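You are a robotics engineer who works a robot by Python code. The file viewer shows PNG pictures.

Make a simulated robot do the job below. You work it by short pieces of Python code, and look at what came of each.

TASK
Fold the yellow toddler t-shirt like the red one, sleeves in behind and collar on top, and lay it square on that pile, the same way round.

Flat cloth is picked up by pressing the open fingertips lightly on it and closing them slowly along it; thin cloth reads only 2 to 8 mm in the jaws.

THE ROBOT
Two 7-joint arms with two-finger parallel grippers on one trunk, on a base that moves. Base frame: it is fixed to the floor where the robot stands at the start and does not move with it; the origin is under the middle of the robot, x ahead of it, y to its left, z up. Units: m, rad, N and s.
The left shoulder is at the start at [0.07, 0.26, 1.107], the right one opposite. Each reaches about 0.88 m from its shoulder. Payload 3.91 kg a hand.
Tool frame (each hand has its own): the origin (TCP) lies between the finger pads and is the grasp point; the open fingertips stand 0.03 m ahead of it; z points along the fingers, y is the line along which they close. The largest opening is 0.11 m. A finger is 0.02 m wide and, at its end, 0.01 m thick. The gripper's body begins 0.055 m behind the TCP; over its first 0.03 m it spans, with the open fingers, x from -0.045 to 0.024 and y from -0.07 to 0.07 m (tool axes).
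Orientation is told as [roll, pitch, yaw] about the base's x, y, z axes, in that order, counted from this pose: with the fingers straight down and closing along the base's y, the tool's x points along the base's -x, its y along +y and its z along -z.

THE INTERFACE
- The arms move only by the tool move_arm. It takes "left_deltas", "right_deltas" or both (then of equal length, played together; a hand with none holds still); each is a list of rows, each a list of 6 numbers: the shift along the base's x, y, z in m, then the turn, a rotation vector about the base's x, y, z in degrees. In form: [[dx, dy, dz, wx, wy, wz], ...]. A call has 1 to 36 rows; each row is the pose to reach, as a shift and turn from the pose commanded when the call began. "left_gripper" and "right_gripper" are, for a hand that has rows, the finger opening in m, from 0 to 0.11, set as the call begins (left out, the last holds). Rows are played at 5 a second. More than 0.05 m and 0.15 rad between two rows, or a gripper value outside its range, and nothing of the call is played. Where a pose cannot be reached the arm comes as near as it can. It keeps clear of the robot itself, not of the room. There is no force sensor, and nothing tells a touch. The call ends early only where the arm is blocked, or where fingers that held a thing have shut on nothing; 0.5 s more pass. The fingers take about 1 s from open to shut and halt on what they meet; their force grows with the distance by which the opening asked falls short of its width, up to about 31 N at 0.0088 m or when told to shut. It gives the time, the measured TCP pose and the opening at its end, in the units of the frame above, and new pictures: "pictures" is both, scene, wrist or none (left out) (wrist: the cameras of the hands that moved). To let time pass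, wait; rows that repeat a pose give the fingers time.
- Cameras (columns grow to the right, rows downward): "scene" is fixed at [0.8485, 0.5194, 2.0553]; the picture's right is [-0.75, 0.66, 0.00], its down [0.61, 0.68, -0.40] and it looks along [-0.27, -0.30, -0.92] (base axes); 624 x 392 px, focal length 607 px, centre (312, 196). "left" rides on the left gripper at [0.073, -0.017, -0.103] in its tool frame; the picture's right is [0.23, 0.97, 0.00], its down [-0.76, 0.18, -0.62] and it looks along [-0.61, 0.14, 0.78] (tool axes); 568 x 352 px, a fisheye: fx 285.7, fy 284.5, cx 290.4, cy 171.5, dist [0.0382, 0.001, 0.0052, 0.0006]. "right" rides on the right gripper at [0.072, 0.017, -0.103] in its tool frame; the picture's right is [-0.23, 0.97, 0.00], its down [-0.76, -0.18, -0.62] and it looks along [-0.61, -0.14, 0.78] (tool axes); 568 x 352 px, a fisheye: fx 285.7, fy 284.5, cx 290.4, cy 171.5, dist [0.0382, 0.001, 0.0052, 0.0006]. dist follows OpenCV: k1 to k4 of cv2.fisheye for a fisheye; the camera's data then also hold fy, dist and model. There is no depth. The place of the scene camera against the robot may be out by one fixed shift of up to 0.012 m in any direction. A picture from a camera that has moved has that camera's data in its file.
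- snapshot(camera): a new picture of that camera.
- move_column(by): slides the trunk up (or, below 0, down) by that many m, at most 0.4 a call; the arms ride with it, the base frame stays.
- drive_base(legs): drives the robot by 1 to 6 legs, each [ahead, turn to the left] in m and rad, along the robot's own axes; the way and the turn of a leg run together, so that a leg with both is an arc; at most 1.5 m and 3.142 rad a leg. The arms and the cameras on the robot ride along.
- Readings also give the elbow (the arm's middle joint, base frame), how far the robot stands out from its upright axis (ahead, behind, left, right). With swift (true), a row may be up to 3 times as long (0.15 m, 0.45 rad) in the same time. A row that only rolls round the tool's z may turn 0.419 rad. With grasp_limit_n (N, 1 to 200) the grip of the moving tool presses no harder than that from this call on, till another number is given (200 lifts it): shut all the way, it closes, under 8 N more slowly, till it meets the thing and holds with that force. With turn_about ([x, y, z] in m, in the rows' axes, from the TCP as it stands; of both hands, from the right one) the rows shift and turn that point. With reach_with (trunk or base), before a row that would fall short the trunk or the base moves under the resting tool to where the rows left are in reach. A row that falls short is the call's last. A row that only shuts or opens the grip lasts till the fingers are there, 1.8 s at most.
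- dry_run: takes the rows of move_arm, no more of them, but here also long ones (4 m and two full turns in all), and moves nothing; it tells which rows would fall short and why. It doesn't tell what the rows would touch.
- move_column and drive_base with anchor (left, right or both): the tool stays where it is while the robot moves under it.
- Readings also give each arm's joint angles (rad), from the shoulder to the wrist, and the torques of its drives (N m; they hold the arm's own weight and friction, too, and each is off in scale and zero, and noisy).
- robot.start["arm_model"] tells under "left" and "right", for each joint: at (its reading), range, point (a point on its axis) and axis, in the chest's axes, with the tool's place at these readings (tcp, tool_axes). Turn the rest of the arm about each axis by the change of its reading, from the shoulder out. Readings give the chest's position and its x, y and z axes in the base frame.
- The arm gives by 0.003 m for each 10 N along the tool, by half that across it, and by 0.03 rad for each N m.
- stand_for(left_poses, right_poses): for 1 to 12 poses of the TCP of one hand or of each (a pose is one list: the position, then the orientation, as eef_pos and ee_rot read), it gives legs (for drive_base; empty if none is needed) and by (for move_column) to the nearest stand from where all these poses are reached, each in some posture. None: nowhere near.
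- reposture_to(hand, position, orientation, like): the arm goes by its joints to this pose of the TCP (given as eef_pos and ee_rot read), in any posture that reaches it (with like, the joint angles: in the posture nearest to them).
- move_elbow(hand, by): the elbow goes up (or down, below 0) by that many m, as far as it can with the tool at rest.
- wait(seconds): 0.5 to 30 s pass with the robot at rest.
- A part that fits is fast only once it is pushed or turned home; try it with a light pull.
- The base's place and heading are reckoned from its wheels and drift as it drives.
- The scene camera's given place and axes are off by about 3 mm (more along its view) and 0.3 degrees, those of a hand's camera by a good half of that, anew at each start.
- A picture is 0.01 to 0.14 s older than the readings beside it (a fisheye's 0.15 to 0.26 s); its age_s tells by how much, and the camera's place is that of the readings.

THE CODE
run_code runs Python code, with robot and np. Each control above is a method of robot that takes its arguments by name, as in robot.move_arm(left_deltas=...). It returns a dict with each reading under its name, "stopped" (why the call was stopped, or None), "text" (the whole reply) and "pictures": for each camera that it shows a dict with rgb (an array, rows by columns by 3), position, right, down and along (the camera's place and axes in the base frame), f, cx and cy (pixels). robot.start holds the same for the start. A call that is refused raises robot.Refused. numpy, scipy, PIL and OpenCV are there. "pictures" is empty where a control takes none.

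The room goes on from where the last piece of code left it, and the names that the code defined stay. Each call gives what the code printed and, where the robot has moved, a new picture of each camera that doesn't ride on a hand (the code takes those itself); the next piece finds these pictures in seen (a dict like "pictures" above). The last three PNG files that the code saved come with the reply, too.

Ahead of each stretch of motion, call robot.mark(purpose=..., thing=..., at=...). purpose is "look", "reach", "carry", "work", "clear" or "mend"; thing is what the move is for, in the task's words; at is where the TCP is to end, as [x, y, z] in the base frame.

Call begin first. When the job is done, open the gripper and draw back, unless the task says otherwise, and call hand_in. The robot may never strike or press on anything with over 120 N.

Request:
begin()

```text
The code runs in /workdir/runs/start0.
clock: 0.0
left_eef_pos: [0.3855, 0.5016, 1.1162]
left_ee_rot: [-0.002, -0.002, -0.005]
left_opening: 0.1099
left_joint angles: [-0.12, 2.367, 0.239, 1.859, -1.349, 0.766, 2.094]
left_joint torques: [9.09, 12.3, 5.31, -3.67, -0.02, 0.16, -0.09]
left_elbow: [0.133, 0.52, 1.377]
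right_eef_pos: [0.3159, 0.0092, 1.1229]
right_ee_rot: [0.0, 0.002, 0.005]
right_opening: 0.1099
right_joint angles: [2.52, 0.056, -1.613, 1.998, -1.07, 0.845, -2.567]
right_joint torques: [11.28, 5.51, 4.54, -5.44, -0.06, 0.0, 0.0]
right_elbow: [0.292, -0.25, 1.415]
trunk travel left (down, up): [-0.617, 0.323]
robot x, y, heading: [-0.0046, 0.003, -0.003]
stands out: [0.44, 0.28, 0.6, 0.32]
chest position: [0.0001, 0.0002, 1.1074]
chest axes: [[1.0, 0.0, -0.0001], [0.0, 1.0, -0.0002], [0.0001, 0.0002, 1.0]]
at 0 s; pictures: scene
```

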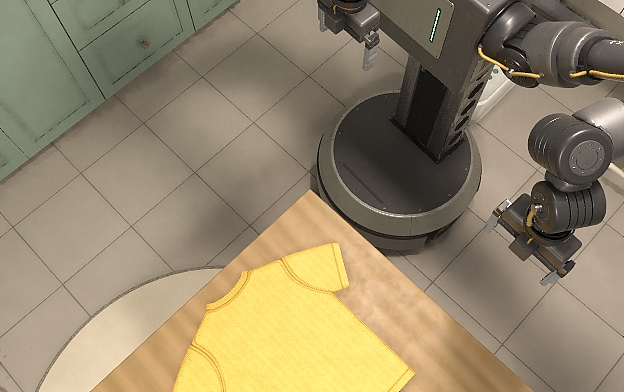

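```python
from PIL import Image
import json
print({k:(v if k not in('pictures','text') else None) for k,v in robot.start.items()})
for c in ['scene','left','right']:
    r=robot.snapshot(camera=c)
    p=r['pictures'][c]
    print(c,{k:v for k,v in p.items() if k!='rgb'})
    im=Image.fromarray(p['rgb']); im=im.resize((im.width*2,im.height*2),Image.LANCZOS); im.save(f'{c}0.png')
```

```text
{'stopped': None, 'text': None, 'clock': 0.0, 'left_eef_pos': [0.3855, 0.5016, 1.1162], 'left_ee_rot': [-0.002, -0.002, -0.005], 'left_opening': 0.1099, 'left_joint angles': [-0.12, 2.367, 0.239, 1.859, -1.349, 0.766, 2.094], 'left_joint torques': [9.09, 12.3, 5.31, -3.67, -0.02, 0.16, -0.09], 'left_elbow': [0.133, 0.52, 1.377], 'right_eef_pos': [0.3159, 0.0092, 1.1229], 'right_ee_rot': [0.0, 0.002, 0.005], 'right_opening': 0.1099, 'right_joint angles': [2.52, 0.056, -1.613, 1.998, -1.07, 0.845, -2.567], 'right_joint torques': [11.28, 5.51, 4.54, -5.44, -0.06, 0.0, 0.0], 'right_elbow': [0.292, -0.25, 1.415], 'trunk travel left (down, up)': [-0.617, 0.323], 'robot x, y, heading': [-0.0046, 0.003, -0.003], 'stands out': [0.44, 0.28, 0.6, 0.32], 'chest position': [0.0001, 0.0002, 1.1074], 'chest axes': [[1.0, 0.0, -0.0001], [0.0, 1.0, -0.0002], [0.0001, 0.0002, 1.0]], 'pictures': None, 'arm_model': {'left': {'at': [-0.12113, 2.36579, 0.23911, 1.85912, -1.34896, 0.76603, 2.0944], 'range': [[-1.15192, 2.96706], [-0.40143, 2.56563], [-2.56563, 2.56563], [0.03491, 2.51327], [-1.46608, 1.46608], [-2.00713, 2.00713], [-3.00197, 3.00197]], 'point': [[0.0699, 0.1876, 0.0001], [0.0699, 0.2599, 0.0001], [0.0797, 0.3394, 0.0806], [0.133, 0.5196, 0.2698], [0.3576, 0.4551, 0.2551], [0.3849, 0.5014, 0.1992], [0.385, 0.5013, 0.1442]], 'axis': [[0.0, -1.0, -0.0002], [0.9927, 0.0, -0.1208], [-0.0862, -0.7001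, -0.7088], [0.1529, 0.6938, -0.7038], [-0.3625, -0.6231, -0.693], [-0.8632, 0.5049, -0.0025], [-0.002, 0.0015, 1.0]], 'slides': [False, False, False, False, False, False, False], 'tcp': [0.3853, 0.5011, 0.0092], 'tool_axes': [[-1.0, 0.0056, -0.002], [0.0057, 1.0, -0.0015], [0.002, -0.0015, -1.0]]}, 'right': {'at': [2.51956, 0.05568, -1.61321, 1.9984, -1.07006, 0.84404, -2.5672], 'range': [[-1.15192, 2.96706], [-0.40143, 2.56563], [-2.56563, 2.56563], [0.03491, 2.51327], [-1.46608, 1.46608], [-2.00713, 2.00713], [-3.00197, 3.00197]], 'point': [[0.0699, -0.188, 0.0], [0.0699, -0.2604, 0.0], [0.1359, -0.2667, 0.0921], [0.2921, -0.2506, 0.3077], [0.2675, -0.0233, 0.2572], [0.3159, 0.0085, 0.2056], [0.3158, 0.0086, 0.1506]], 'axis': [[0.0, -1.0, -0.0002], [0.8128, 0.0001, -0.5826], [0.5817, -0.0558, 0.8115], [-0.8106, 0.0422, 0.584], [0.5571, 0.3628, 0.747], [-0.5474, 0.8369, 0.0017], [-0.0014, 0.0011, -1.0]], 'slides': [False, False, False, False, False, False, False], 'tcp': [0.3157, 0.0087, 0.0156], 'tool_axes': [[-1.0, -0.0048, 0.0014], [-0.0048, 1.0, 0.0011], [-0.0014, 0.0011, -1.0]]}}}
scene {'position': array([0.8485, 0.5194, 2.0553]), 'right': array([-0.7474,  0.6644,  0.    ]), 'down': array([ 0.6089,  0.6849, -0.4003]), 'along': array([-0.266 , -0.2992, -0.9164]), 'f': 607.0, 'cx': 312.0, 'cy': 196.0, 'age_s': 0.08}
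left {'position': array([0.3132, 0.4854, 1.2196]), 'right': array([-0.2224,  0.9749, -0.0032]), 'down': array([0.7614, 0.1757, 0.624 ]), 'along': array([ 0.609 ,  0.1364, -0.7813]), 'f': 285.7, 'cx': 290.4, 'cy': 171.5, 'fy': 284.5, 'dist': array([0.0382, 0.001 , 0.0052, 0.0006]), 'model': 'fisheye', 'age_s': 0.233}
right {'position': array([0.2443, 0.026 , 1.2258]), 'right': array([ 2.217e-01,  9.751e-01, -5.000e-04]), 'down': array([ 0.7636, -0.1734,  0.622 ]), 'along': array([ 0.6063, -0.1383, -0.783 ]), 'f': 285.7, 'cx': 290.4, 'cy': 171.5, 'fy': 284.5, 'dist': array([0.0382, 0.001 , 0.0052, 0.0006]), 'model': 'fisheye', 'age_s': 0.233}
at 0 s; pictures: scene0.png, left0.png, right0.png
```

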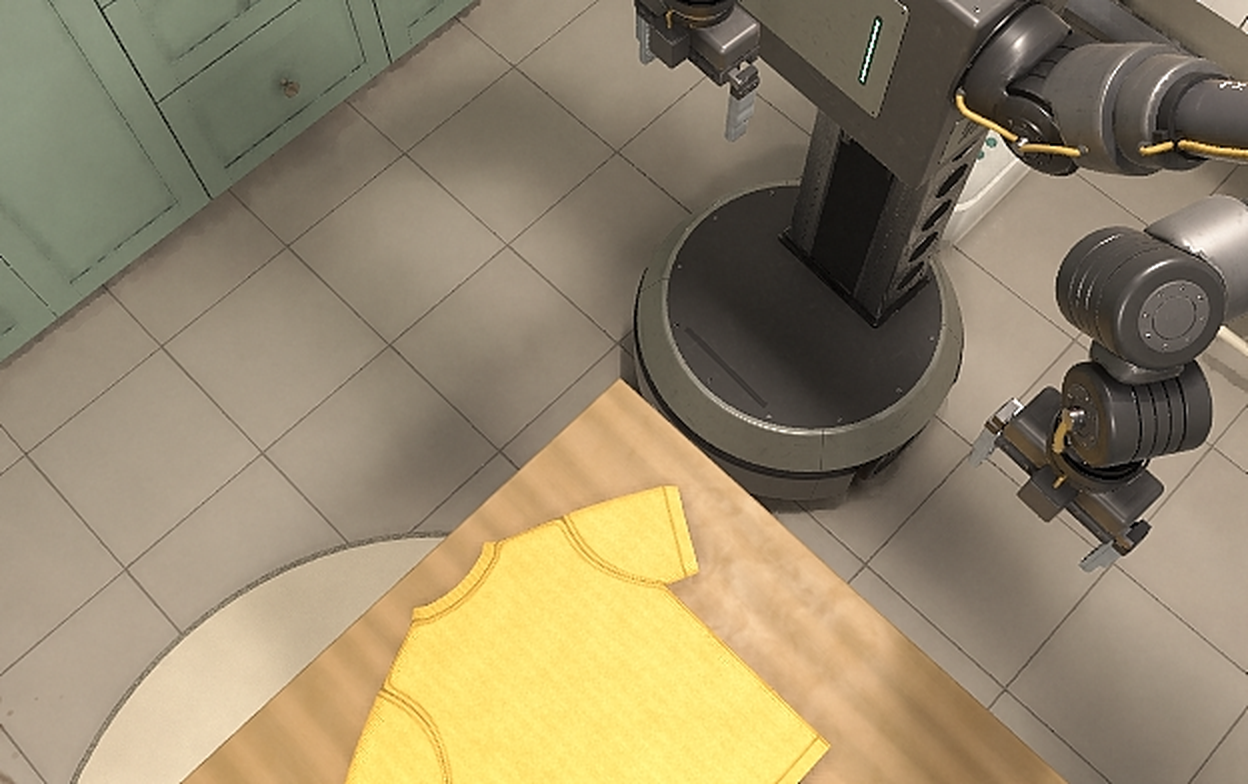

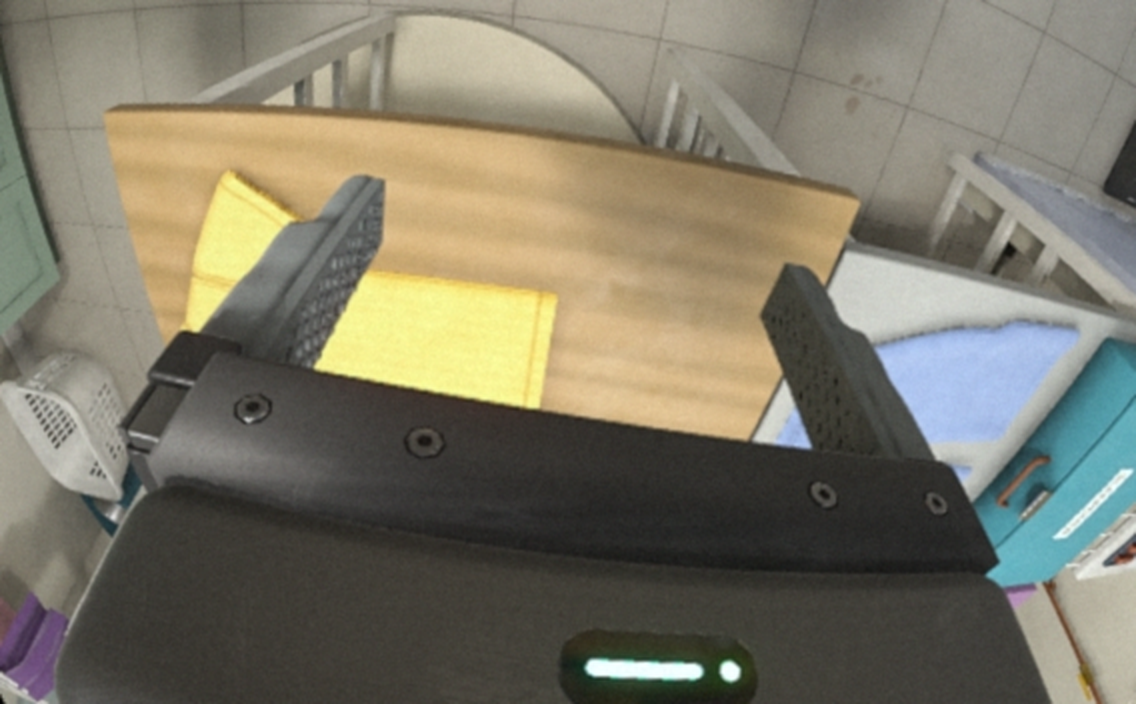

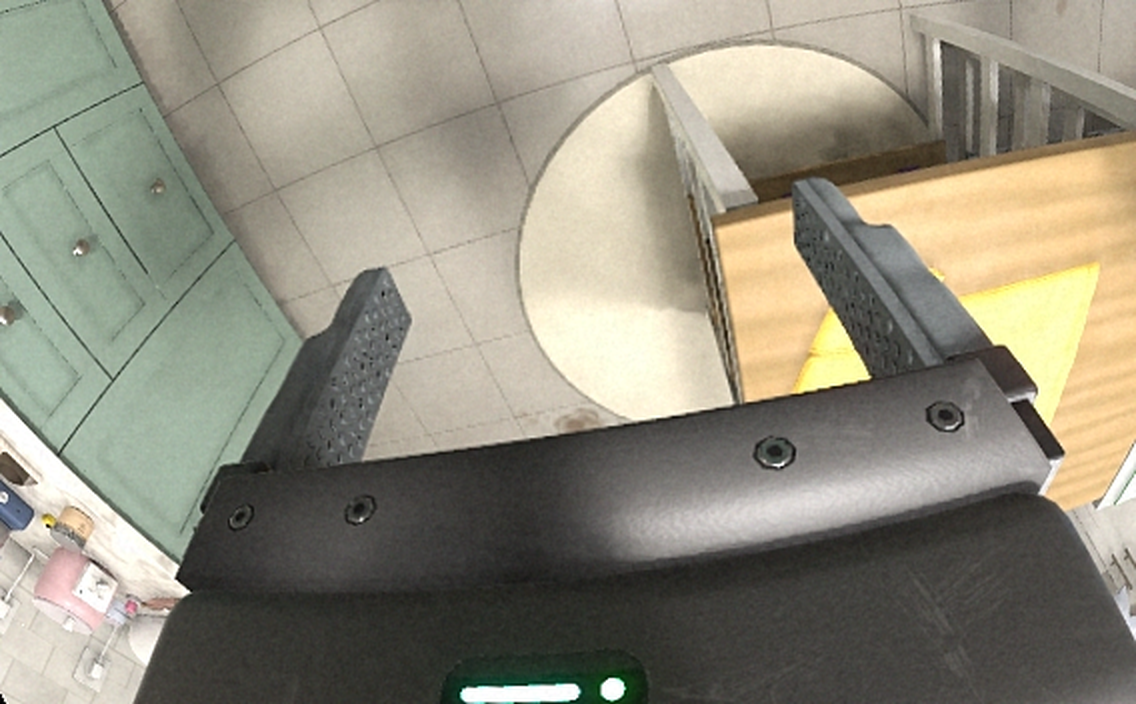

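```python
import cv2
from scipy.spatial.transform import Rotation as Rot
def ray(p,u,v):
    if p.get('model')=='fisheye':
        K=np.array([[p['f'],0,p['cx']],[0,p['fy'],p['cy']],[0,0,1.]])
        x=(u-p['cx'])/p['f']; y=(v-p['cy'])/p['fy']; td=np.hypot(x,y); k=p['dist']; th=td
        for _ in range(20):
            f=th*(1+k[0]*th**2+k[1]*th**4+k[2]*th**6+k[3]*th**8)-td
            df=1+3*k[0]*th**2+5*k[1]*th**4+7*k[2]*th**6+9*k[3]*th**8
            th-=f/df
        s=np.sin(th)/max(td,1e-9)
        d=p['right']*x*s+p['down']*y*s+p['along']*np.cos(th)
    else:
        d=p['right']*(u-p['cx'])/p['f']+p['down']*(v-p['cy'])/p['f']+p['along']
    return np.array(p['position']),d/np.linalg.norm(d)
def proj(p,P):
    P=np.asarray(P,float)-p['position']
    x=P@p['right'];y=P@p['down'];z=P@p['along']
    if p.get('model')=='fisheye':
        r=np.hypot(x,y);th=np.arctan2(r,z);k=p['dist']
        td=th*(1+k[0]*th**2+k[1]*th**4+k[2]*th**6+k[3]*th**8)
        s=td/np.maximum(r,1e-9)
        return np.stack([p['cx']+p['f']*x*s,p['cy']+p['fy']*y*s],-1)
    return np.stack([p['cx']+p['f']*x/z,p['cy']+p['f']*y/z],-1)
def onz(p,u,v,z):
    o,d=ray(p,u,v); return o+d*(z-o[2])/d[2]
def tri(obs):
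    A=np.zeros((3,3));b=np.zeros(3)
    for p,u,v in obs:
        o,d=ray(p,u,v);M=np.eye(3)-np.outer(d,d);A+=M;b+=M@o
    X=np.linalg.solve(A,b)
    return X,[np.round(proj(p,X)-[u,v],1) for p,u,v in obs]
def ortho(p,z,x0,x1,y0,y1,res=0.001,grid=0.05):
    # picture: up=+x, left=+y
    xs=np.arange(x1,x0,-res);ys=np.arange(y1,y0,-res)
    X,Y=np.meshgrid(xs,ys,indexing='ij')
    uv=proj(p,np.stack([X,Y,np.full_like(X,z)],-1)).astype(np.float32)
    im=cv2.remap(p['rgb'],uv[...,0],uv[...,1],cv2.INTER_CUBIC)
    im=np.ascontiguousarray(im)
    if grid:
        ov=im.copy()
        for x in np.arange(np.ceil(x0/grid)*grid,x1,grid):
            r=int(round((x1-x)/res));cv2.line(ov,(0,r),(im.shape[1],r),(0,0,255),1)
        for y in np.arange(np.ceil(y0/grid)*grid,y1,grid):
            c=int(round((y1-y)/res));cv2.line(ov,(c,0),(c,im.shape[0]),(0,0,255),1)
        im=cv2.addWeighted(ov,0.25,im,0.75,0)
        for x in np.arange(np.ceil(x0/grid)*grid,x1,grid):
            r=int(round((x1-x)/res));cv2.putText(im,f'{x:.2f}',(2,r-2),0,0.4,(0,0,160),1)
        for y in np.arange(np.ceil(y0/grid)*grid,y1,grid):
            c=int(round((y1-y)/res));cv2.putText(im,f'{y:.2f}',(c+2,12),0,0.4,(0,0,160),1)
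    return im
def save(im,n,s=1):
    im=Image.fromarray(im)
    if s!=1: im=im.resize((int(im.width*s),int(im.height*s)),Image.LANCZOS)
    im.save(n)
def snap(c): return robot.snapshot(camera=c)['pictures'][c]
S0=snap('scene');L0=snap('left');R0=snap('right')
print(tri([(S0,310,189.5),(L0,53,55),(R0,357,108)]))
print(tri([(S0,310,189.5),(L0,53,55)]))
print(tri([(S0,414.5,372),(L0,278,147),(R0,549,132)]))
print(tri([(S0,339,243),(L0,115,85)]))
```

```text
(array([0.47459841, 0.09025545, 0.7940449 ]), [array([-0.5, -0.8]), array([ 1.3, -2.3]), array([0.7, 2.4])])
(array([0.47664358, 0.09430245, 0.80167059]), [array([ 0. , -0.5]), array([0.4, 0.3])])
(array([0.58760212, 0.52905154, 0.80473713]), [array([-1.7, -1.6]), array([2.6, 0.4]), array([-0., -0.])])
(array([0.51683405, 0.23361935, 0.81217192]), [array([-0.2, -0.8]), array([0.9, 0.4])])
at 0 s; pictures: none, as the robot has not moved
```

```python
ZT=0.80
save(ortho(S0,ZT,0.3,1.3,-0.1,1.3,0.0015,0.1),'a.png')
save(ortho(L0,ZT,0.3,1.3,-0.1,1.3,0.0015,0.1),'b.png')
save(ortho(R0,ZT,0.3,1.3,-0.1,1.3,0.0015,0.1),'c.png')
```

```text
at 0 s; pictures: a.png, b.png, c.png
```

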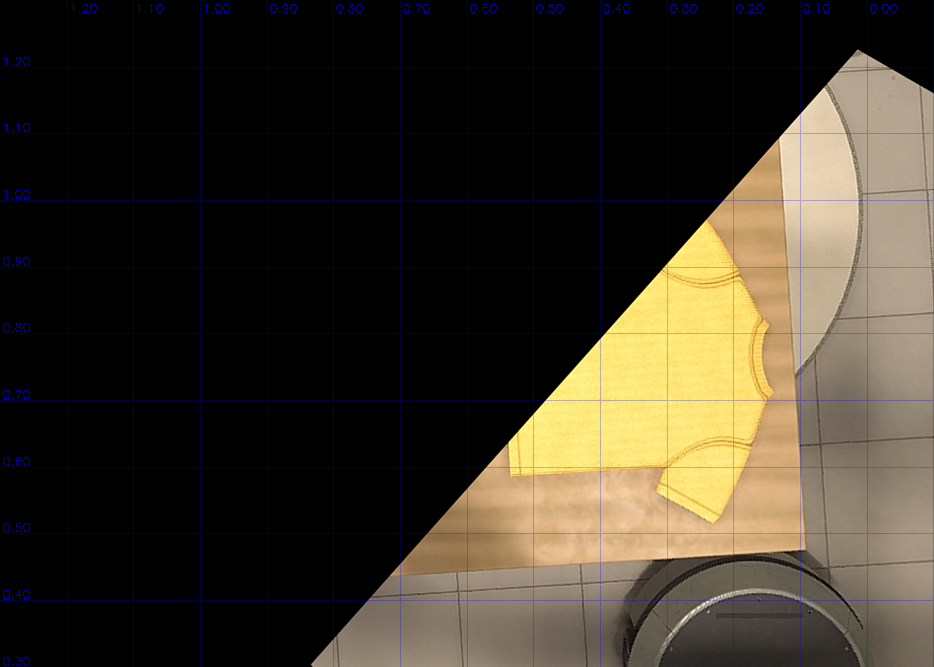

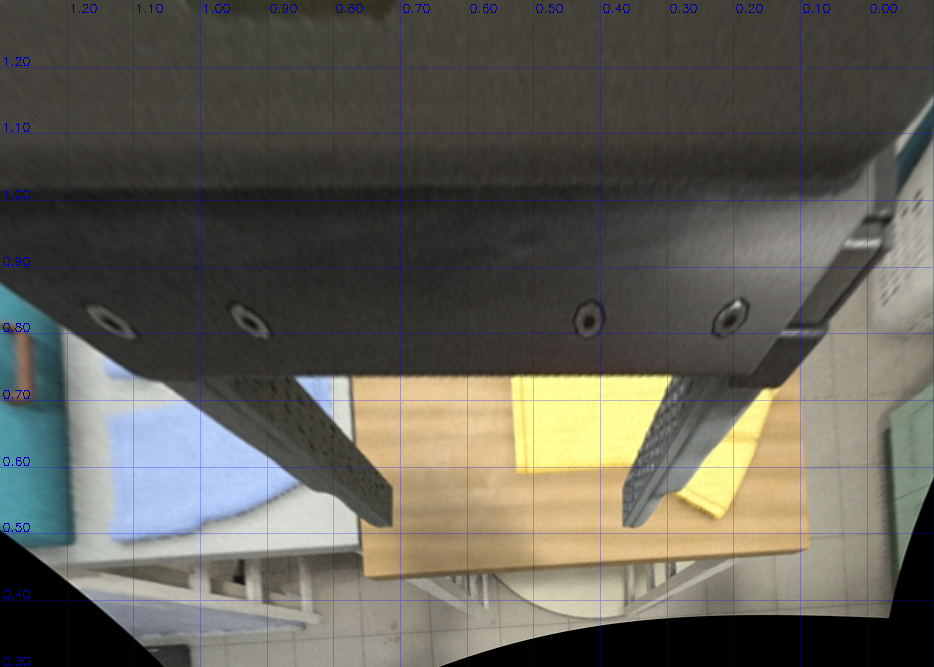

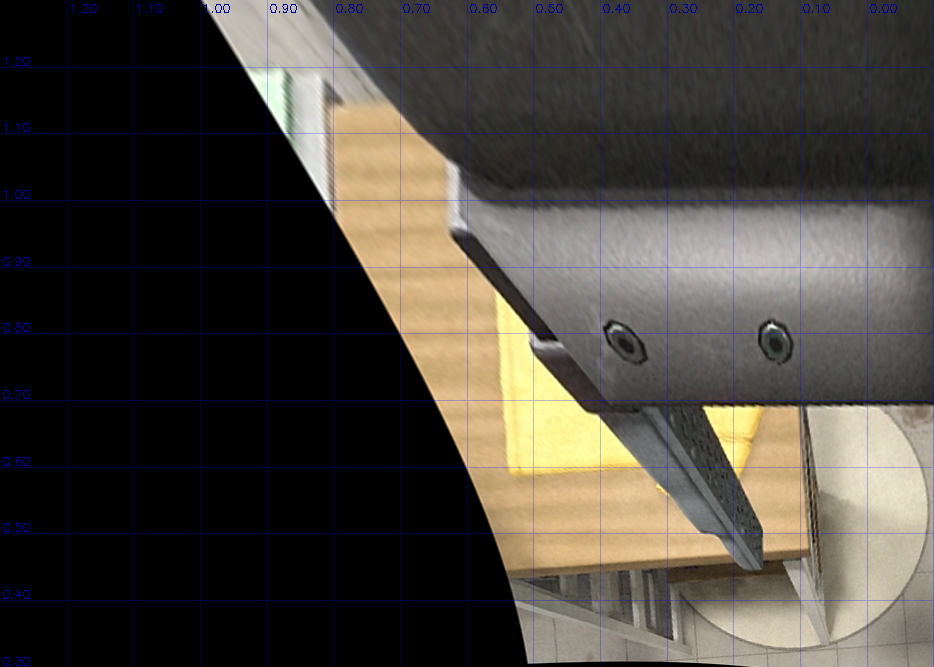

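```python
R_DOWN=np.diag([-1.,1,-1])
def Rm(rpy): return Rot.from_euler('xyz',rpy).as_matrix()   # turn from the fingers-down pose
state={'left':[np.array(robot.start['left_eef_pos']),Rm(robot.start['left_ee_rot'])],
       'right':[np.array(robot.start['right_eef_pos']),Rm(robot.start['right_ee_rot'])]}
last=robot.start
def show(r):
    for k in ['clock','stopped','left_eef_pos','left_ee_rot','left_opening','left_joint angles','left_elbow','right_eef_pos','right_ee_rot','right_opening','right_joint angles','right_elbow','robot x, y, heading','chest position','stands out']:
        print(k,r.get(k))
def rows_to(hand,P,Rr,n,ease=True):
    p0,R0_=state[hand]
    rv=Rot.from_matrix(Rr@R0_.T).as_rotvec(degrees=True)
    out=[]
    for i in range(1,n+1):
        s=i/n
        if ease: s=0.5*s+0.5*(3*s*s-2*s**3)
        out.append([*((np.array(P)-p0)*s),*(rv*s)])
    return out
P=[0.50,0.60,1.30];Rr=Rm(np.radians([0,-14,28]))
rows=rows_to('left',P,Rr,7)
print(robot.dry_run(left_deltas=rows)['text'])
```

```text
left hand would fall short: row 4, 5, 6, 7 (row 4: joint 2, 5 at its end (1 is at the shoulder); short by 0.01 m and 0.017 rad; another posture of the arm reaches the last pose; with reach_with the robot looks for a place from which the rows are in reach)
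at 0 s; pictures: scene
```

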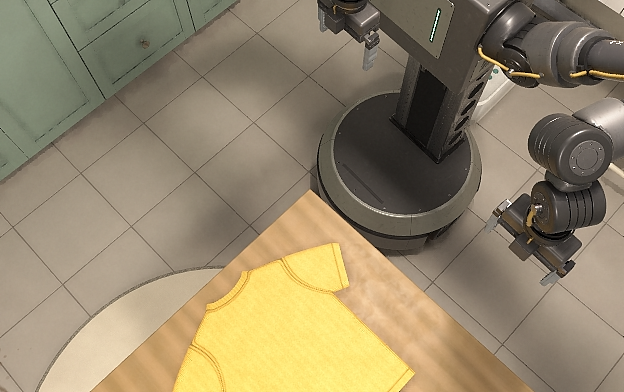

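```python
from scipy.optimize import least_squares
AM=robot.start['arm_model']
def fk(hand,q,full=False):
    m=AM[hand];R=np.eye(3);t=np.zeros(3);pts=[];axs=[]
    for i in range(7):
        a=np.array(m['axis'][i]);a=a/np.linalg.norm(a);p=np.array(m['point'][i])
        pts.append(R@p+t);axs.append(R@a)
        Ri=Rot.from_rotvec(a*(q[i]-m['at'][i])).as_matrix()
        t=t+R@(p-Ri@p);R=R@Ri
    P=R@np.array(m['tcp'])+t;T=R@np.array(m['tool_axes']).T
    if full: return P,T,np.array(pts),np.array(axs)
    return P,T
def ik(hand,P,T,q0,iters=60):
    m=AM[hand];lo,hi=np.array(m['range']).T;q=np.clip(np.array(q0,float),lo,hi)
    for it in range(iters):
        p,t,pts,axs=fk(hand,q,True)
        e=np.r_[P-p,0.25*Rot.from_matrix(T@t.T).as_rotvec()]
        if np.linalg.norm(e)<3e-4: break
        J=np.vstack([np.cross(axs,p-pts).T,0.25*axs.T])
        act=np.ones(7,bool)
        for _ in range(3):
            Ja=J*act
            dq=Ja.T@np.linalg.solve(Ja@Ja.T+1e-3*np.eye(6)*0.3,e)
            bad=((q<=lo+1e-6)&(dq<0))|((q>=hi-1e-6)&(dq>0))
            if not bad.any(): break
            act&=~bad
        dq*=min(1,0.3/np.abs(dq).max())
        q=np.clip(q+dq,lo,hi)
    return q,np.linalg.norm(e)
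for h in ['left','right']:
    q=np.array(AM[h]['at']);p,t,pts,axs=fk(h,q,True)
    print(h,p,np.round(t,2));print([round(np.linalg.norm(pts[i+1]-pts[i]),3) for i in range(6)],np.linalg.norm(p-pts[5]),np.linalg.norm(pts[3]-pts[1]))
for P,e in [([0.55,0.55,1.2],[0,-25,25]),([0.5,0.55,1.16],[0,-25,25]),([0.55,0.55,1.25],[0,-20,10]),([0.55,0.5,1.25],[0,-20,25]),([0.50,0.5,1.12],[0,-15,25]),([0.55,0.55,1.25],[0,-25,0])]:
    rows=rows_to('left',P,Rm(np.radians(e)),7)
    print(P,e,robot.dry_run(left_deltas=rows)['text'])
```

```text
left [0.3853 0.5011 0.0092] [[-1.    0.01  0.  ]
 [ 0.01  1.   -0.  ]
 [-0.   -0.   -1.  ]]
[np.float64(0.072), np.float64(0.114), np.float64(0.267), np.float64(0.234), np.float64(0.078), np.float64(0.055)] 0.19000065789359782 0.3796890701613624
right [0.3157 0.0087 0.0156] [[-1. -0. -0.]
 [-0.  1.  0.]
 [ 0.  0. -1.]]
[np.float64(0.072), np.float64(0.113), np.float64(0.267), np.float64(0.234), np.float64(0.078), np.float64(0.055)] 0.19000021052619914 0.37966850014190007
[0.55, 0.55, 1.2] [0, -25, 25] every row is in reach
[0.5, 0.55, 1.16] [0, -25, 25] every row is in reach
[0.55, 0.55, 1.25] [0, -20, 10] left hand would fall short: row 7 (row 7: joint 2, 5 at its end (1 is at the shoulder); short by 0.018 m and 0.017 rad; another posture of the arm reaches the last pose; with reach_with the robot looks for a place from which the rows are in reach)
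[0.55, 0.5, 1.25] [0, -20, 25] left hand would fall short: row 6, 7 (row 6: joint 2, 5 at its end (1 is at the shoulder); short by 0.011 m and 0.017 rad; another posture of the arm reaches the last pose; with reach_with the robot looks for a place from which the rows are in reach)
[0.5, 0.5, 1.12] [0, -15, 25] every row is in reach
[0.55, 0.55, 1.25] [0, -25, 0] every row is in reach
at 0 s; pictures: scene
```

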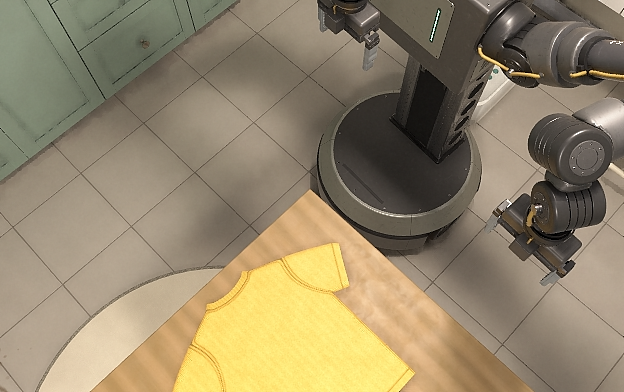

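```python
P=[0.56,0.56,1.21];Rr=Rm(np.radians([0,-25,25]))
rows=rows_to('left',P,Rr,7)
d=robot.dry_run(left_deltas=rows)['text'];print(d)
if 'every row' in d:
    robot.mark(purpose='look',thing='pile with the red t-shirt',at=P)
    last=robot.move_arm(left_deltas=rows);state['left']=[np.array(P),Rr];show(last)
    L1=snap('left');save(L1['rgb'],'a.png',2)
    save(ortho(L1,ZT,0.3,1.4,-0.1,1.6,0.0015,0.1),'b.png')
```

```text
every row is in reach
clock 2.0
stopped None
left_eef_pos [0.5604, 0.5606, 1.21]
left_ee_rot [0.002, -0.435, 0.434]
left_opening 0.1099
left_joint angles [-0.405, 2.529, 0.342, 1.234, -1.18, 0.632, 2.342]
left_elbow [0.221, 0.469, 1.386]
right_eef_pos [0.3158, 0.0097, 1.1228]
right_ee_rot [0.0, 0.002, 0.005]
right_opening 0.1099
right_joint angles [2.519, 0.054, -1.614, 1.998, -1.07, 0.843, -2.567]
right_elbow [0.293, -0.25, 1.415]
robot x, y, heading [-0.0046, 0.003, -0.003]
chest position [-0.0001, 0.0005, 1.1078]
stands out [0.61, 0.28, 0.63, 0.32]
at 2 s; pictures: scene, a.png, b.png
```

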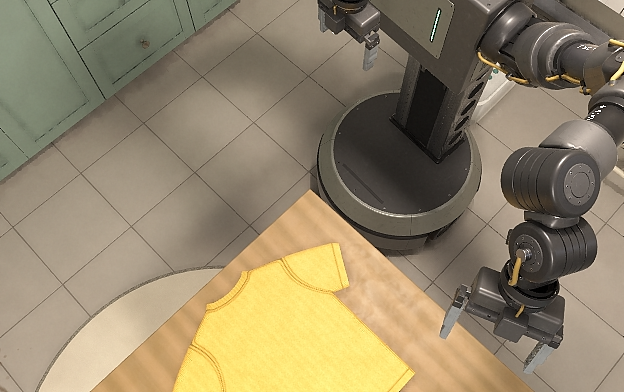

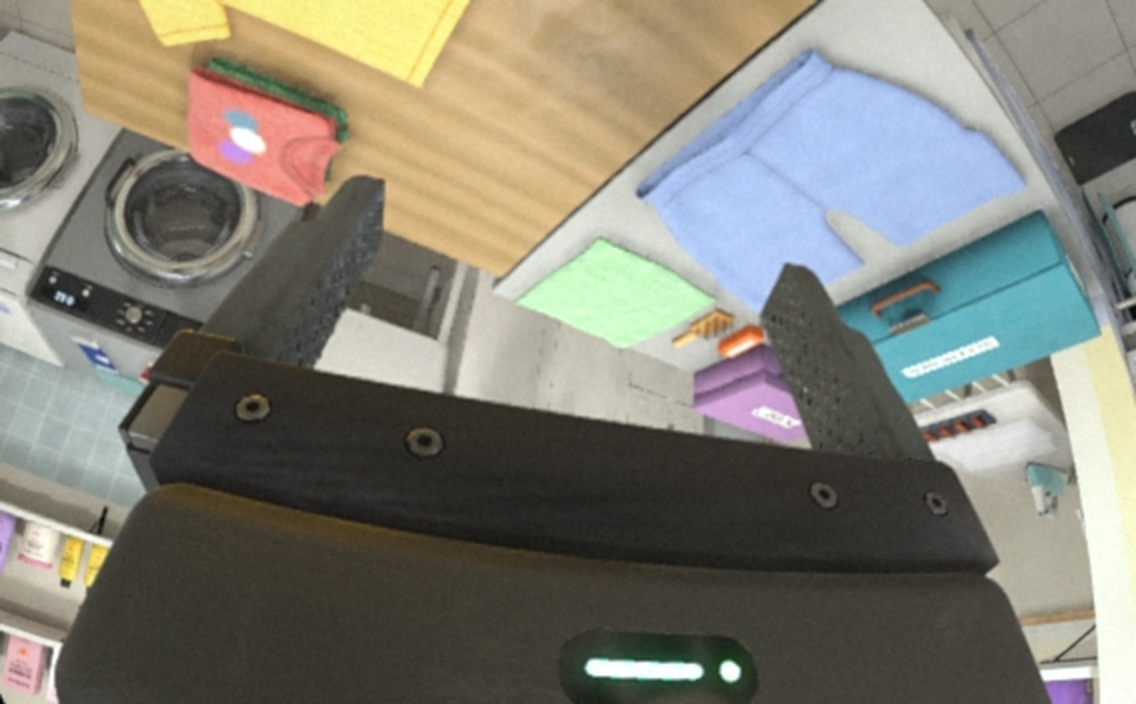

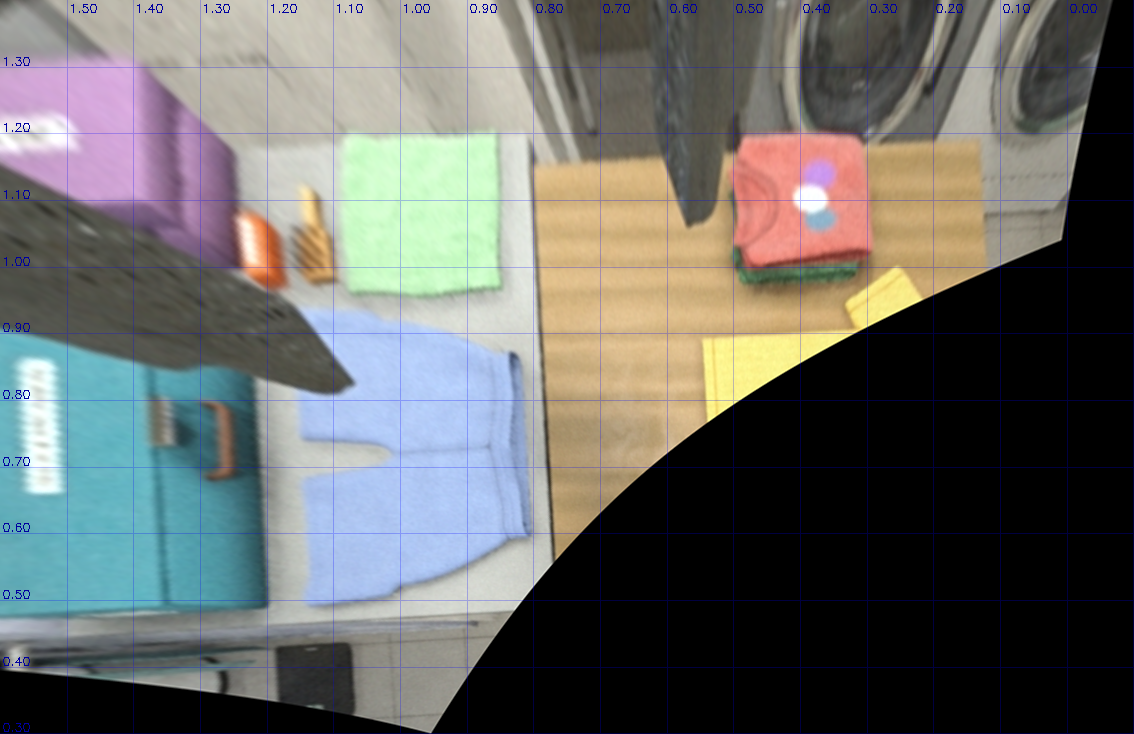

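```python
S1=snap('scene')
save(L1['rgb'][0:120,50:250],'a.png',6)
save(ortho(S1,ZT,0.45,1.05,0.05,0.65,0.0007,0.05),'b.png')
ims=[ortho(p,0.0,-0.6,2.4,-1.4,1.2,0.006,0.5) for p in (S1,L0,R0,L1)]
save(np.vstack([np.hstack(ims[:2]),np.hstack(ims[2:])]),'c.png',1.3)
```

```text
at 2 s; pictures: a.png, b.png, c.png
```

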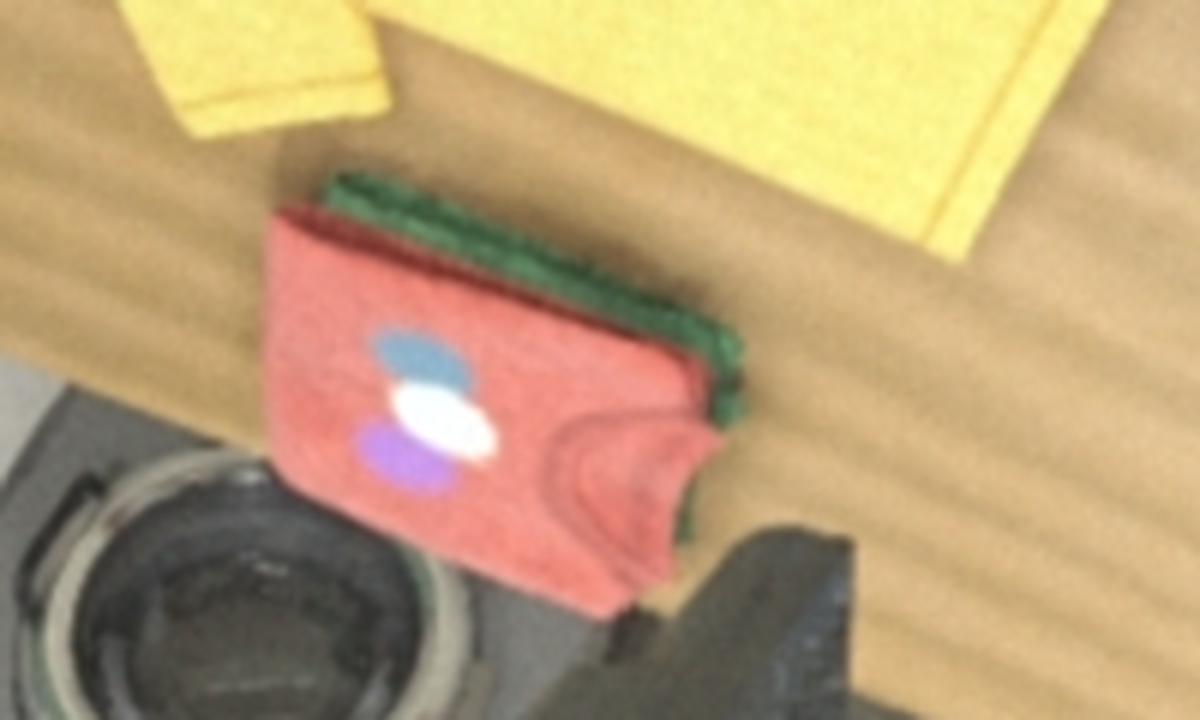

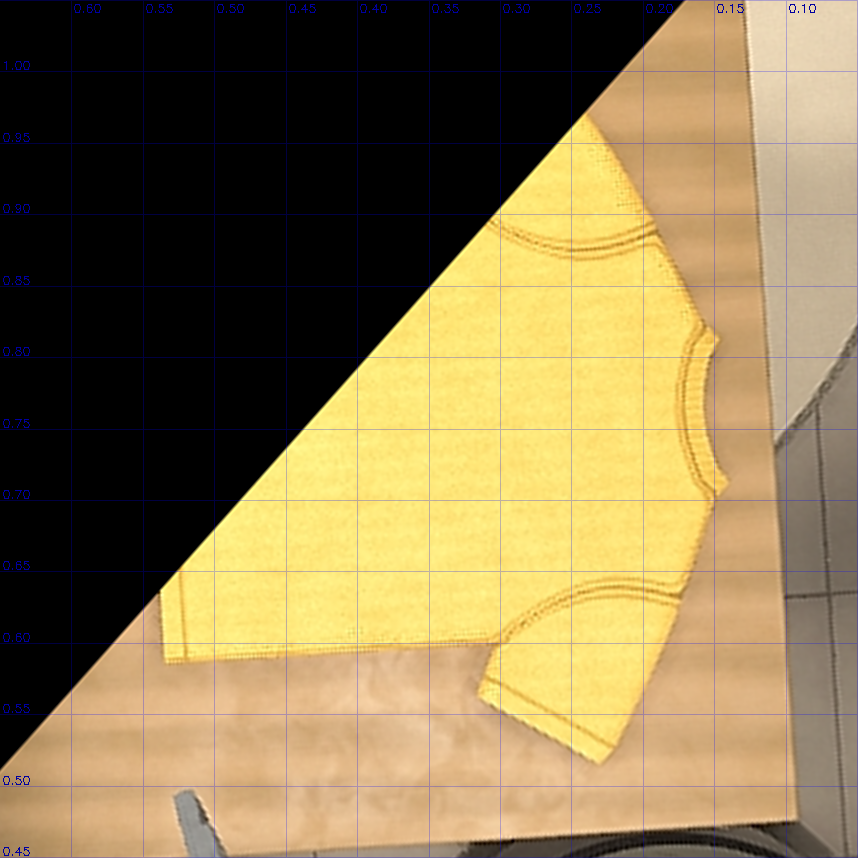

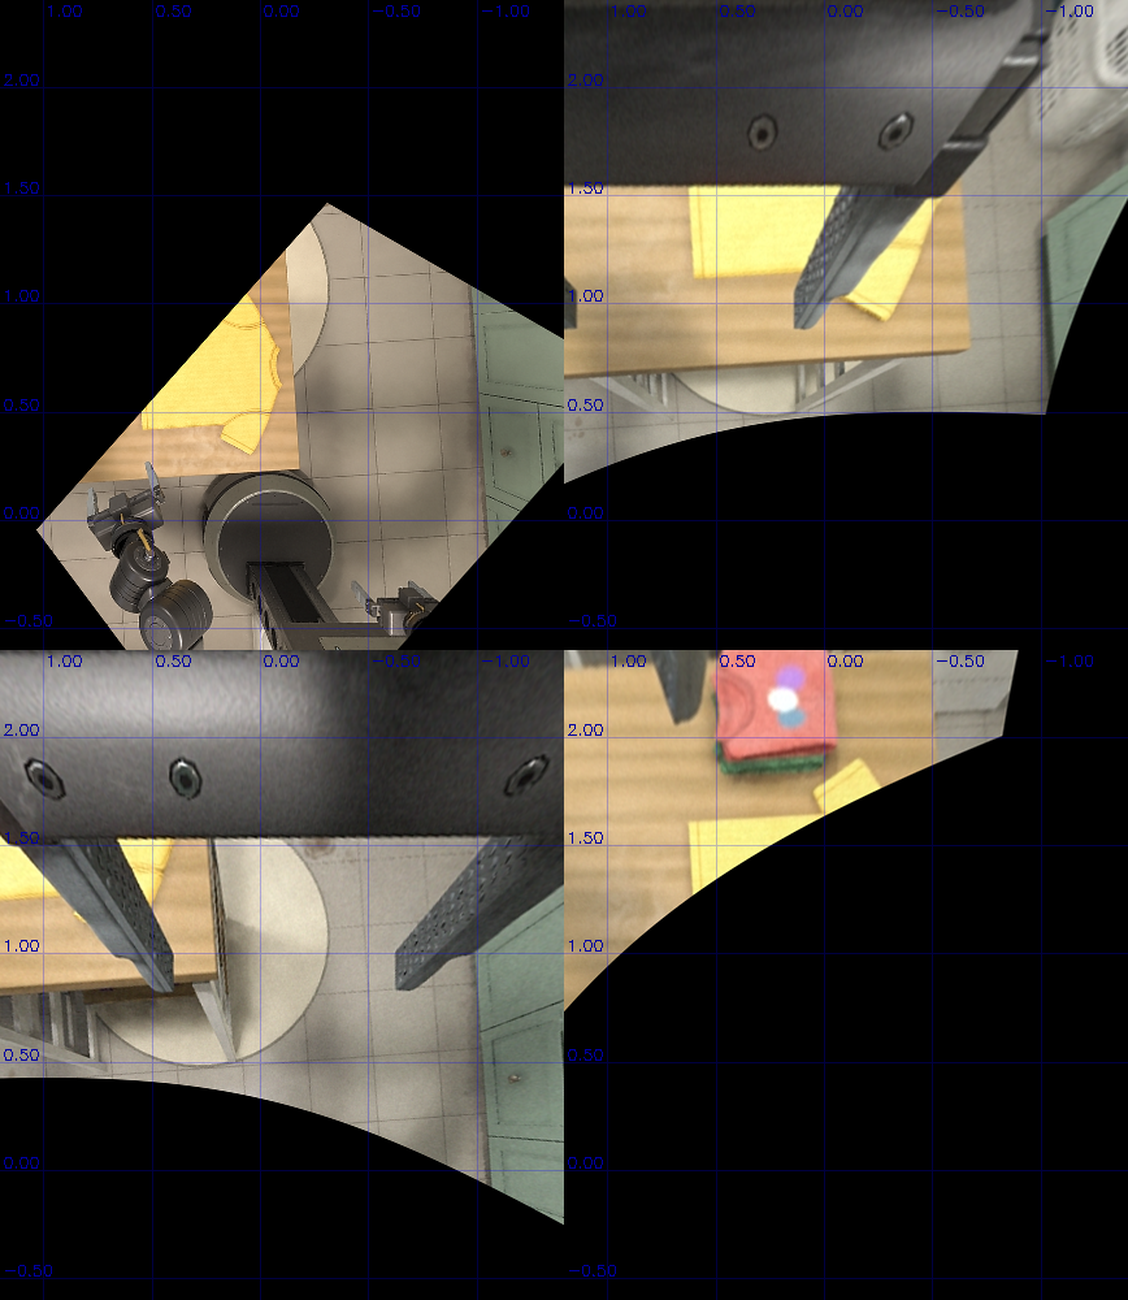

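```python
save(L0['rgb'][0:110,80:440],'a.png',4)
save(R0['rgb'][0:140,300:568],'b.png',4)
print('posts',onz(L0,195,7,0),onz(L0,335,24,0),onz(R0,329,32,0),onz(R0,456,8,0))
def Rz(a): return Rot.from_euler('z',a).as_matrix()
def tochest(P,Rr,stand,h):
    x,y,th=stand;Rb=Rz(th)
    return Rb.T@(np.array(P)-[x,y,h]),Rb.T@Rr@R_DOWN
def track(hand,poses,stand,h,q0,n=6):
    q=np.array(q0);p,t=fk(hand,q);worst=0;qs=[]
    for P,Rr in poses:
        P1,T1=tochest(P,Rr,stand,h);rv=Rot.from_matrix(T1@t.T).as_rotvec()
        for s in np.linspace(0,1,n+1)[1:]:
            q,e=ik(hand,p+(P1-p)*s,Rot.from_rotvec(rv*s).as_matrix()@t,q)
        p,t=P1,T1;qs.append((np.round(q,2),round(e,4)))
    return qs
def Ry(d): return Rot.from_euler('y',d,degrees=True).as_matrix()
def Rx(d): return Rot.from_euler('x',d,degrees=True).as_matrix()
def Rzd(d): return Rot.from_euler('z',d,degrees=True).as_matrix()
for stand,h in [((0.24,0.42,0.05),1.107),((0.28,0.42,0.05),1.15)]:
  for hand,pts in [('right',[(0.55,0.245),(0.79,0.258),(0.965,0.268),(0.725,0.255)]),('left',[(0.615,0.515),(0.69,0.52),(0.865,0.528),(0.79,0.524)])]:
    for yaw in (90,-90):
        poses=[([*p,0.83],Rzd(3)@Ry(t)@Rzd(yaw)) for p,t in zip(pts,[0,30,0,-35])]
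        print(stand,h,hand,yaw)
        for q,e in track(hand,poses,stand,h,last[hand+'_joint angles']): print('   ',q,e)
```

```text
posts [0.50349467 0.12201213 0.        ] [0.46175289 0.70364682 0.        ] [0.5008922  0.13229303 0.        ] [0.46180089 0.71642192 0.        ]
(0.24, 0.42, 0.05) 1.107 right 90
    [ 1.82 -0.4  -2.5   2.51 -1.17 -0.52 -3.  ] 0.1709
    [ 1.7  -0.27 -2.57  2.51 -1.47 -1.01 -3.  ] 0.3355
    [ 1.92 -0.25 -2.57  2.38 -1.47 -0.95 -3.  ] 0.3598
    [ 1.82 -0.4  -2.57  2.51 -1.47 -1.12 -3.  ] 0.0892
(0.24, 0.42, 0.05) 1.107 right -90
    [ 2.15  0.1  -2.57  2.51 -0.54 -0.18 -1.17] 0.0201
    [ 1.85  0.04 -2.57  1.19 -1.01  1.07 -2.11] 0.0002
    [ 1.65 -0.1  -2.57  0.46 -1.04  0.9  -2.37] 0.0048
    [ 1.72  0.38 -2.    2.36 -1.47 -0.73 -1.11] 0.0001
(0.24, 0.42, 0.05) 1.107 left 90
    [-1.15  2.57  0.94  1.44 -1.47  0.99  3.  ] 0.3714
    [-1.15  2.57  1.04  1.43 -1.47  0.98  3.  ] 0.3415
    [-1.15  2.57  1.21  1.32 -1.47  0.55  3.  ] 0.3497
    [-1.15  2.57  0.33  2.51  0.84 -1.33  3.  ] 0.2227
(0.24, 0.42, 0.05) 1.107 left -90
    [-1.15  2.57  1.04  2.38 -0.84  0.01  1.73] 0.1151
    [-1.15  2.57  0.97  2.05 -0.78  0.52  1.6 ] 0.1447
    [-1.15  2.57  0.97  1.9  -0.74  0.09  1.34] 0.1694
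    [-1.15  2.57  0.89  2.17 -0.63 -0.48  1.31] 0.1292
(0.28, 0.42, 0.05) 1.15 right 90
    [ 1.37 -0.4  -2.25  2.51 -1.47 -0.41 -3.  ] 0.1551
    [ 1.61 -0.29 -2.57  2.51 -1.47 -1.02 -3.  ] 0.3109
    [ 1.75 -0.28 -2.57  2.33 -1.47 -1.24 -3.  ] 0.3266
    [ 1.72 -0.4  -2.57  2.51 -1.47 -1.11 -3.  ] 0.074
(0.28, 0.42, 0.05) 1.15 right -90
    [ 1.94  0.02 -2.57  2.51 -0.59 -0.35 -1.09] 0.0332
    [ 1.84  0.1  -2.57  1.4  -0.81  0.91 -1.89] 0.0
    [ 1.75  0.03 -2.57  0.95 -0.76  0.67 -2.02] 0.0
    [ 1.87 -0.   -2.57  2.41 -1.03 -0.92 -0.84] 0.0003
(0.28, 0.42, 0.05) 1.15 left 90
    [-1.15  2.57  0.93  1.49 -1.47  0.98  3.  ] 0.3967
    [-1.15  2.57  0.91  1.49 -1.47  1.01  3.  ] 0.3604
    [-1.15  2.57  1.16  1.4  -1.47  0.57  3.  ] 0.3615
    [-1.15  2.57  0.08  2.51  1.   -1.01  3.  ] 0.2293
(0.28, 0.42, 0.05) 1.15 left -90
    [-1.15  2.57  0.89  2.46 -0.71 -0.11  1.7 ] 0.1323
    [-1.15  2.57  0.86  2.15 -0.69  0.43  1.62] 0.151
    [-1.15  2.57  0.94  2.05 -0.76 -0.08  1.4 ] 0.1747
    [-1.15  2.57  0.69  2.21 -0.38 -0.55  1.19] 0.1454
at 2 s; pictures: a.png, b.png
```

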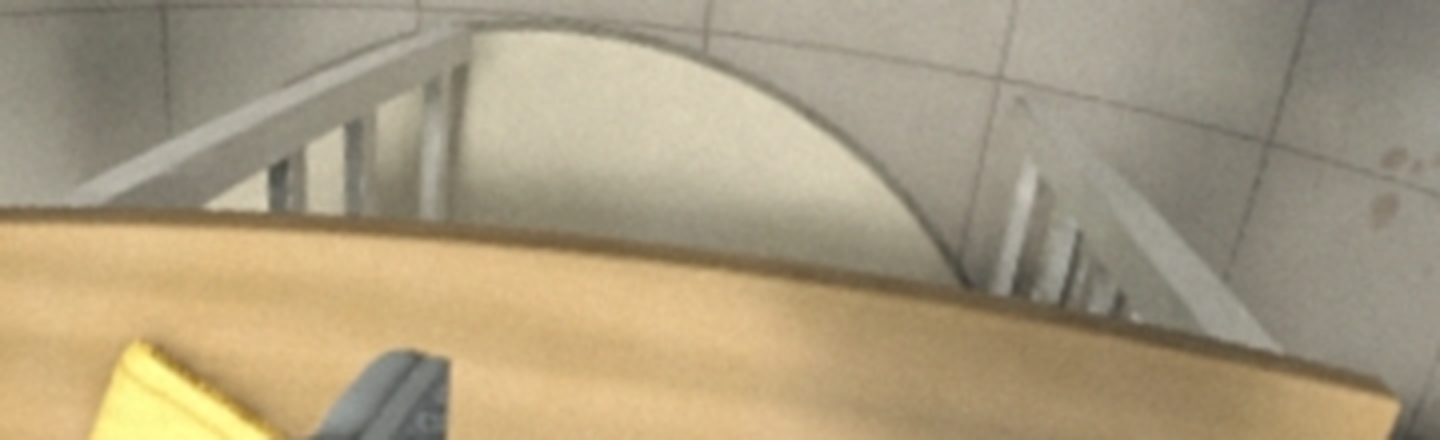

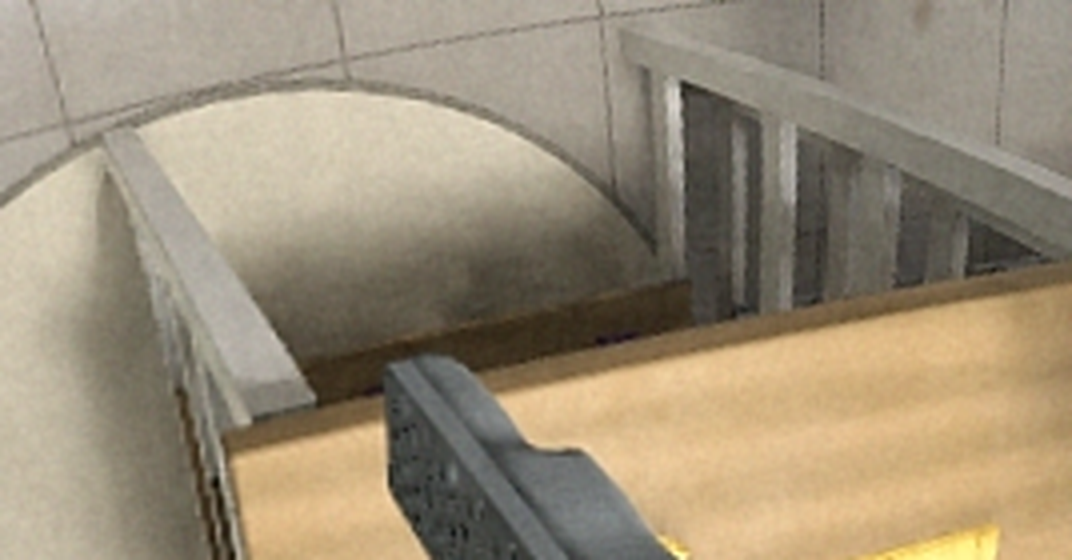

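```python
print('shelf',[onz(R0,472,70,z).round(2) for z in (0.1,0.2,0.3)])
import time
rng=np.random.default_rng(0)
def margin(hand,q):
    lo,hi=np.array(AM[hand]['range']).T;return np.minimum(q-lo,hi-q).min()
def allik(hand,P,T,n=40):
    lo,hi=np.array(AM[hand]['range']).T;out=[]
    for i in range(n):
        q,e=ik(hand,P,T,lo+(hi-lo)*rng.random(7),40)
        if e<1e-3: out.append(q)
    return out
t0=time.time()
stand,h=(0.24,0.42,0.05),1.15
for hand,pts in [('right',[(0.55,0.245),(0.965,0.268)]),('left',[(0.615,0.515),(0.865,0.528)])]:
  for p in pts:
    for yaw in (90,-90):
        P,T=tochest([*p,0.83],Rzd(3+yaw),stand,h)
        qs=sorted(allik(hand,P,T,30),key=lambda q:-margin(hand,q))
        print(hand,p,yaw,len(qs))
        for q in qs[:5]: print('    ',np.round(q,2),round(margin(hand,q),2),np.round(fk(hand,q,True)[2][3],2))
print(time.time()-t0)
```

```text
shelf [array([0.73, 0.75, 0.1 ]), array([0.68, 0.68, 0.2 ]), array([0.64, 0.62, 0.3 ])]
right (0.55, 0.245) 90 0
right (0.55, 0.245) -90 0
right (0.965, 0.268) 90 4
     [ 1.18 -0.03  0.04  0.44 -0.83 -1.64 -0.73] 0.36 [ 0.43 -0.25 -0.12]
     [ 1.1  -0.06  0.08  0.6  -0.63 -1.73 -0.93] 0.27 [ 0.42 -0.24 -0.14]
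     [ 1.09 -0.13 -0.17  0.63  0.56 -1.75 -1.94] 0.26 [ 0.42 -0.21 -0.15]
     [ 1.03 -0.09 -0.05  0.75 -0.03 -1.79 -1.43] 0.22 [ 0.41 -0.22 -0.17]
right (0.965, 0.268) -90 9
     [ 1.12 -0.06  0.08  0.57 -0.69 -1.72  2.27] 0.29 [ 0.42 -0.24 -0.14]
     [ 1.08 -0.07  0.06  0.66 -0.51 -1.76  2.11] 0.25 [ 0.42 -0.23 -0.15]
     [ 1.06 -0.12 -0.16  0.69  0.43 -1.77  1.32] 0.24 [ 0.41 -0.21 -0.16]
     [ 1.18 -0.18 -0.12  0.43  0.84 -1.63  0.94] 0.22 [ 0.43 -0.19 -0.11]
     [ 1.04 -0.09 -0.    0.74 -0.2  -1.78  1.85] 0.22 [ 0.41 -0.23 -0.16]
left (0.615, 0.515) 90 3
     [ 1.54  0.18 -1.75  2.13 -1.43 -0.12 -1.19] 0.03 [ 0.45  0.3  -0.02]
     [ 2.09 -0.19 -2.54  2.16 -0.42 -0.03 -1.09] 0.02 [0.4  0.17 0.16]
     [ 1.52  0.18 -1.72  2.13 -1.47 -0.13 -1.19] 0.0 [ 0.45  0.3  -0.02]
code5:28: RuntimeWarning: divide by zero encountered in scalar divide
  dq*=min(1,0.3/np.abs(dq).max())
left (0.615, 0.515) -90 4
     [ 1.95 -0.03 -2.31  2.16 -0.75 -0.05  2.02] 0.25 [0.43 0.23 0.12]
     [ 1.62  0.16 -1.85  2.13 -1.31 -0.11  1.96] 0.15 [0.45 0.29 0.01]
     [ 1.53  0.18 -1.74  2.13 -1.44 -0.12  1.95] 0.02 [ 0.45  0.3  -0.02]
     [ 1.52  0.18 -1.72  2.13 -1.46 -0.13  1.95] 0.0 [ 0.45  0.3  -0.02]
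left (0.865, 0.528) 90 2
     [ 1.57 -0.02 -1.85  0.86 -1.35  0.18 -2.23] 0.11 [ 0.45  0.22 -0.01]
     [ 1.82 -0.13 -2.55  1.13 -0.67  0.6  -1.71] 0.01 [0.44 0.19 0.07]
left (0.865, 0.528) -90 3
     [ 1.73 -0.06 -2.29  1.05 -0.98  0.48  1.2 ] 0.28 [0.44 0.21 0.04]
     [ 1.51 -0.02 -1.68  0.79 -1.45  0.03  0.82] 0.01 [ 0.45  0.22 -0.03]
     [ 1.5  -0.02 -1.65  0.78 -1.46  0.01  0.81] 0.0 [ 0.45  0.22 -0.03]
2.0535006523132324
at 2 s; pictures: none, as the robot has not moved
```

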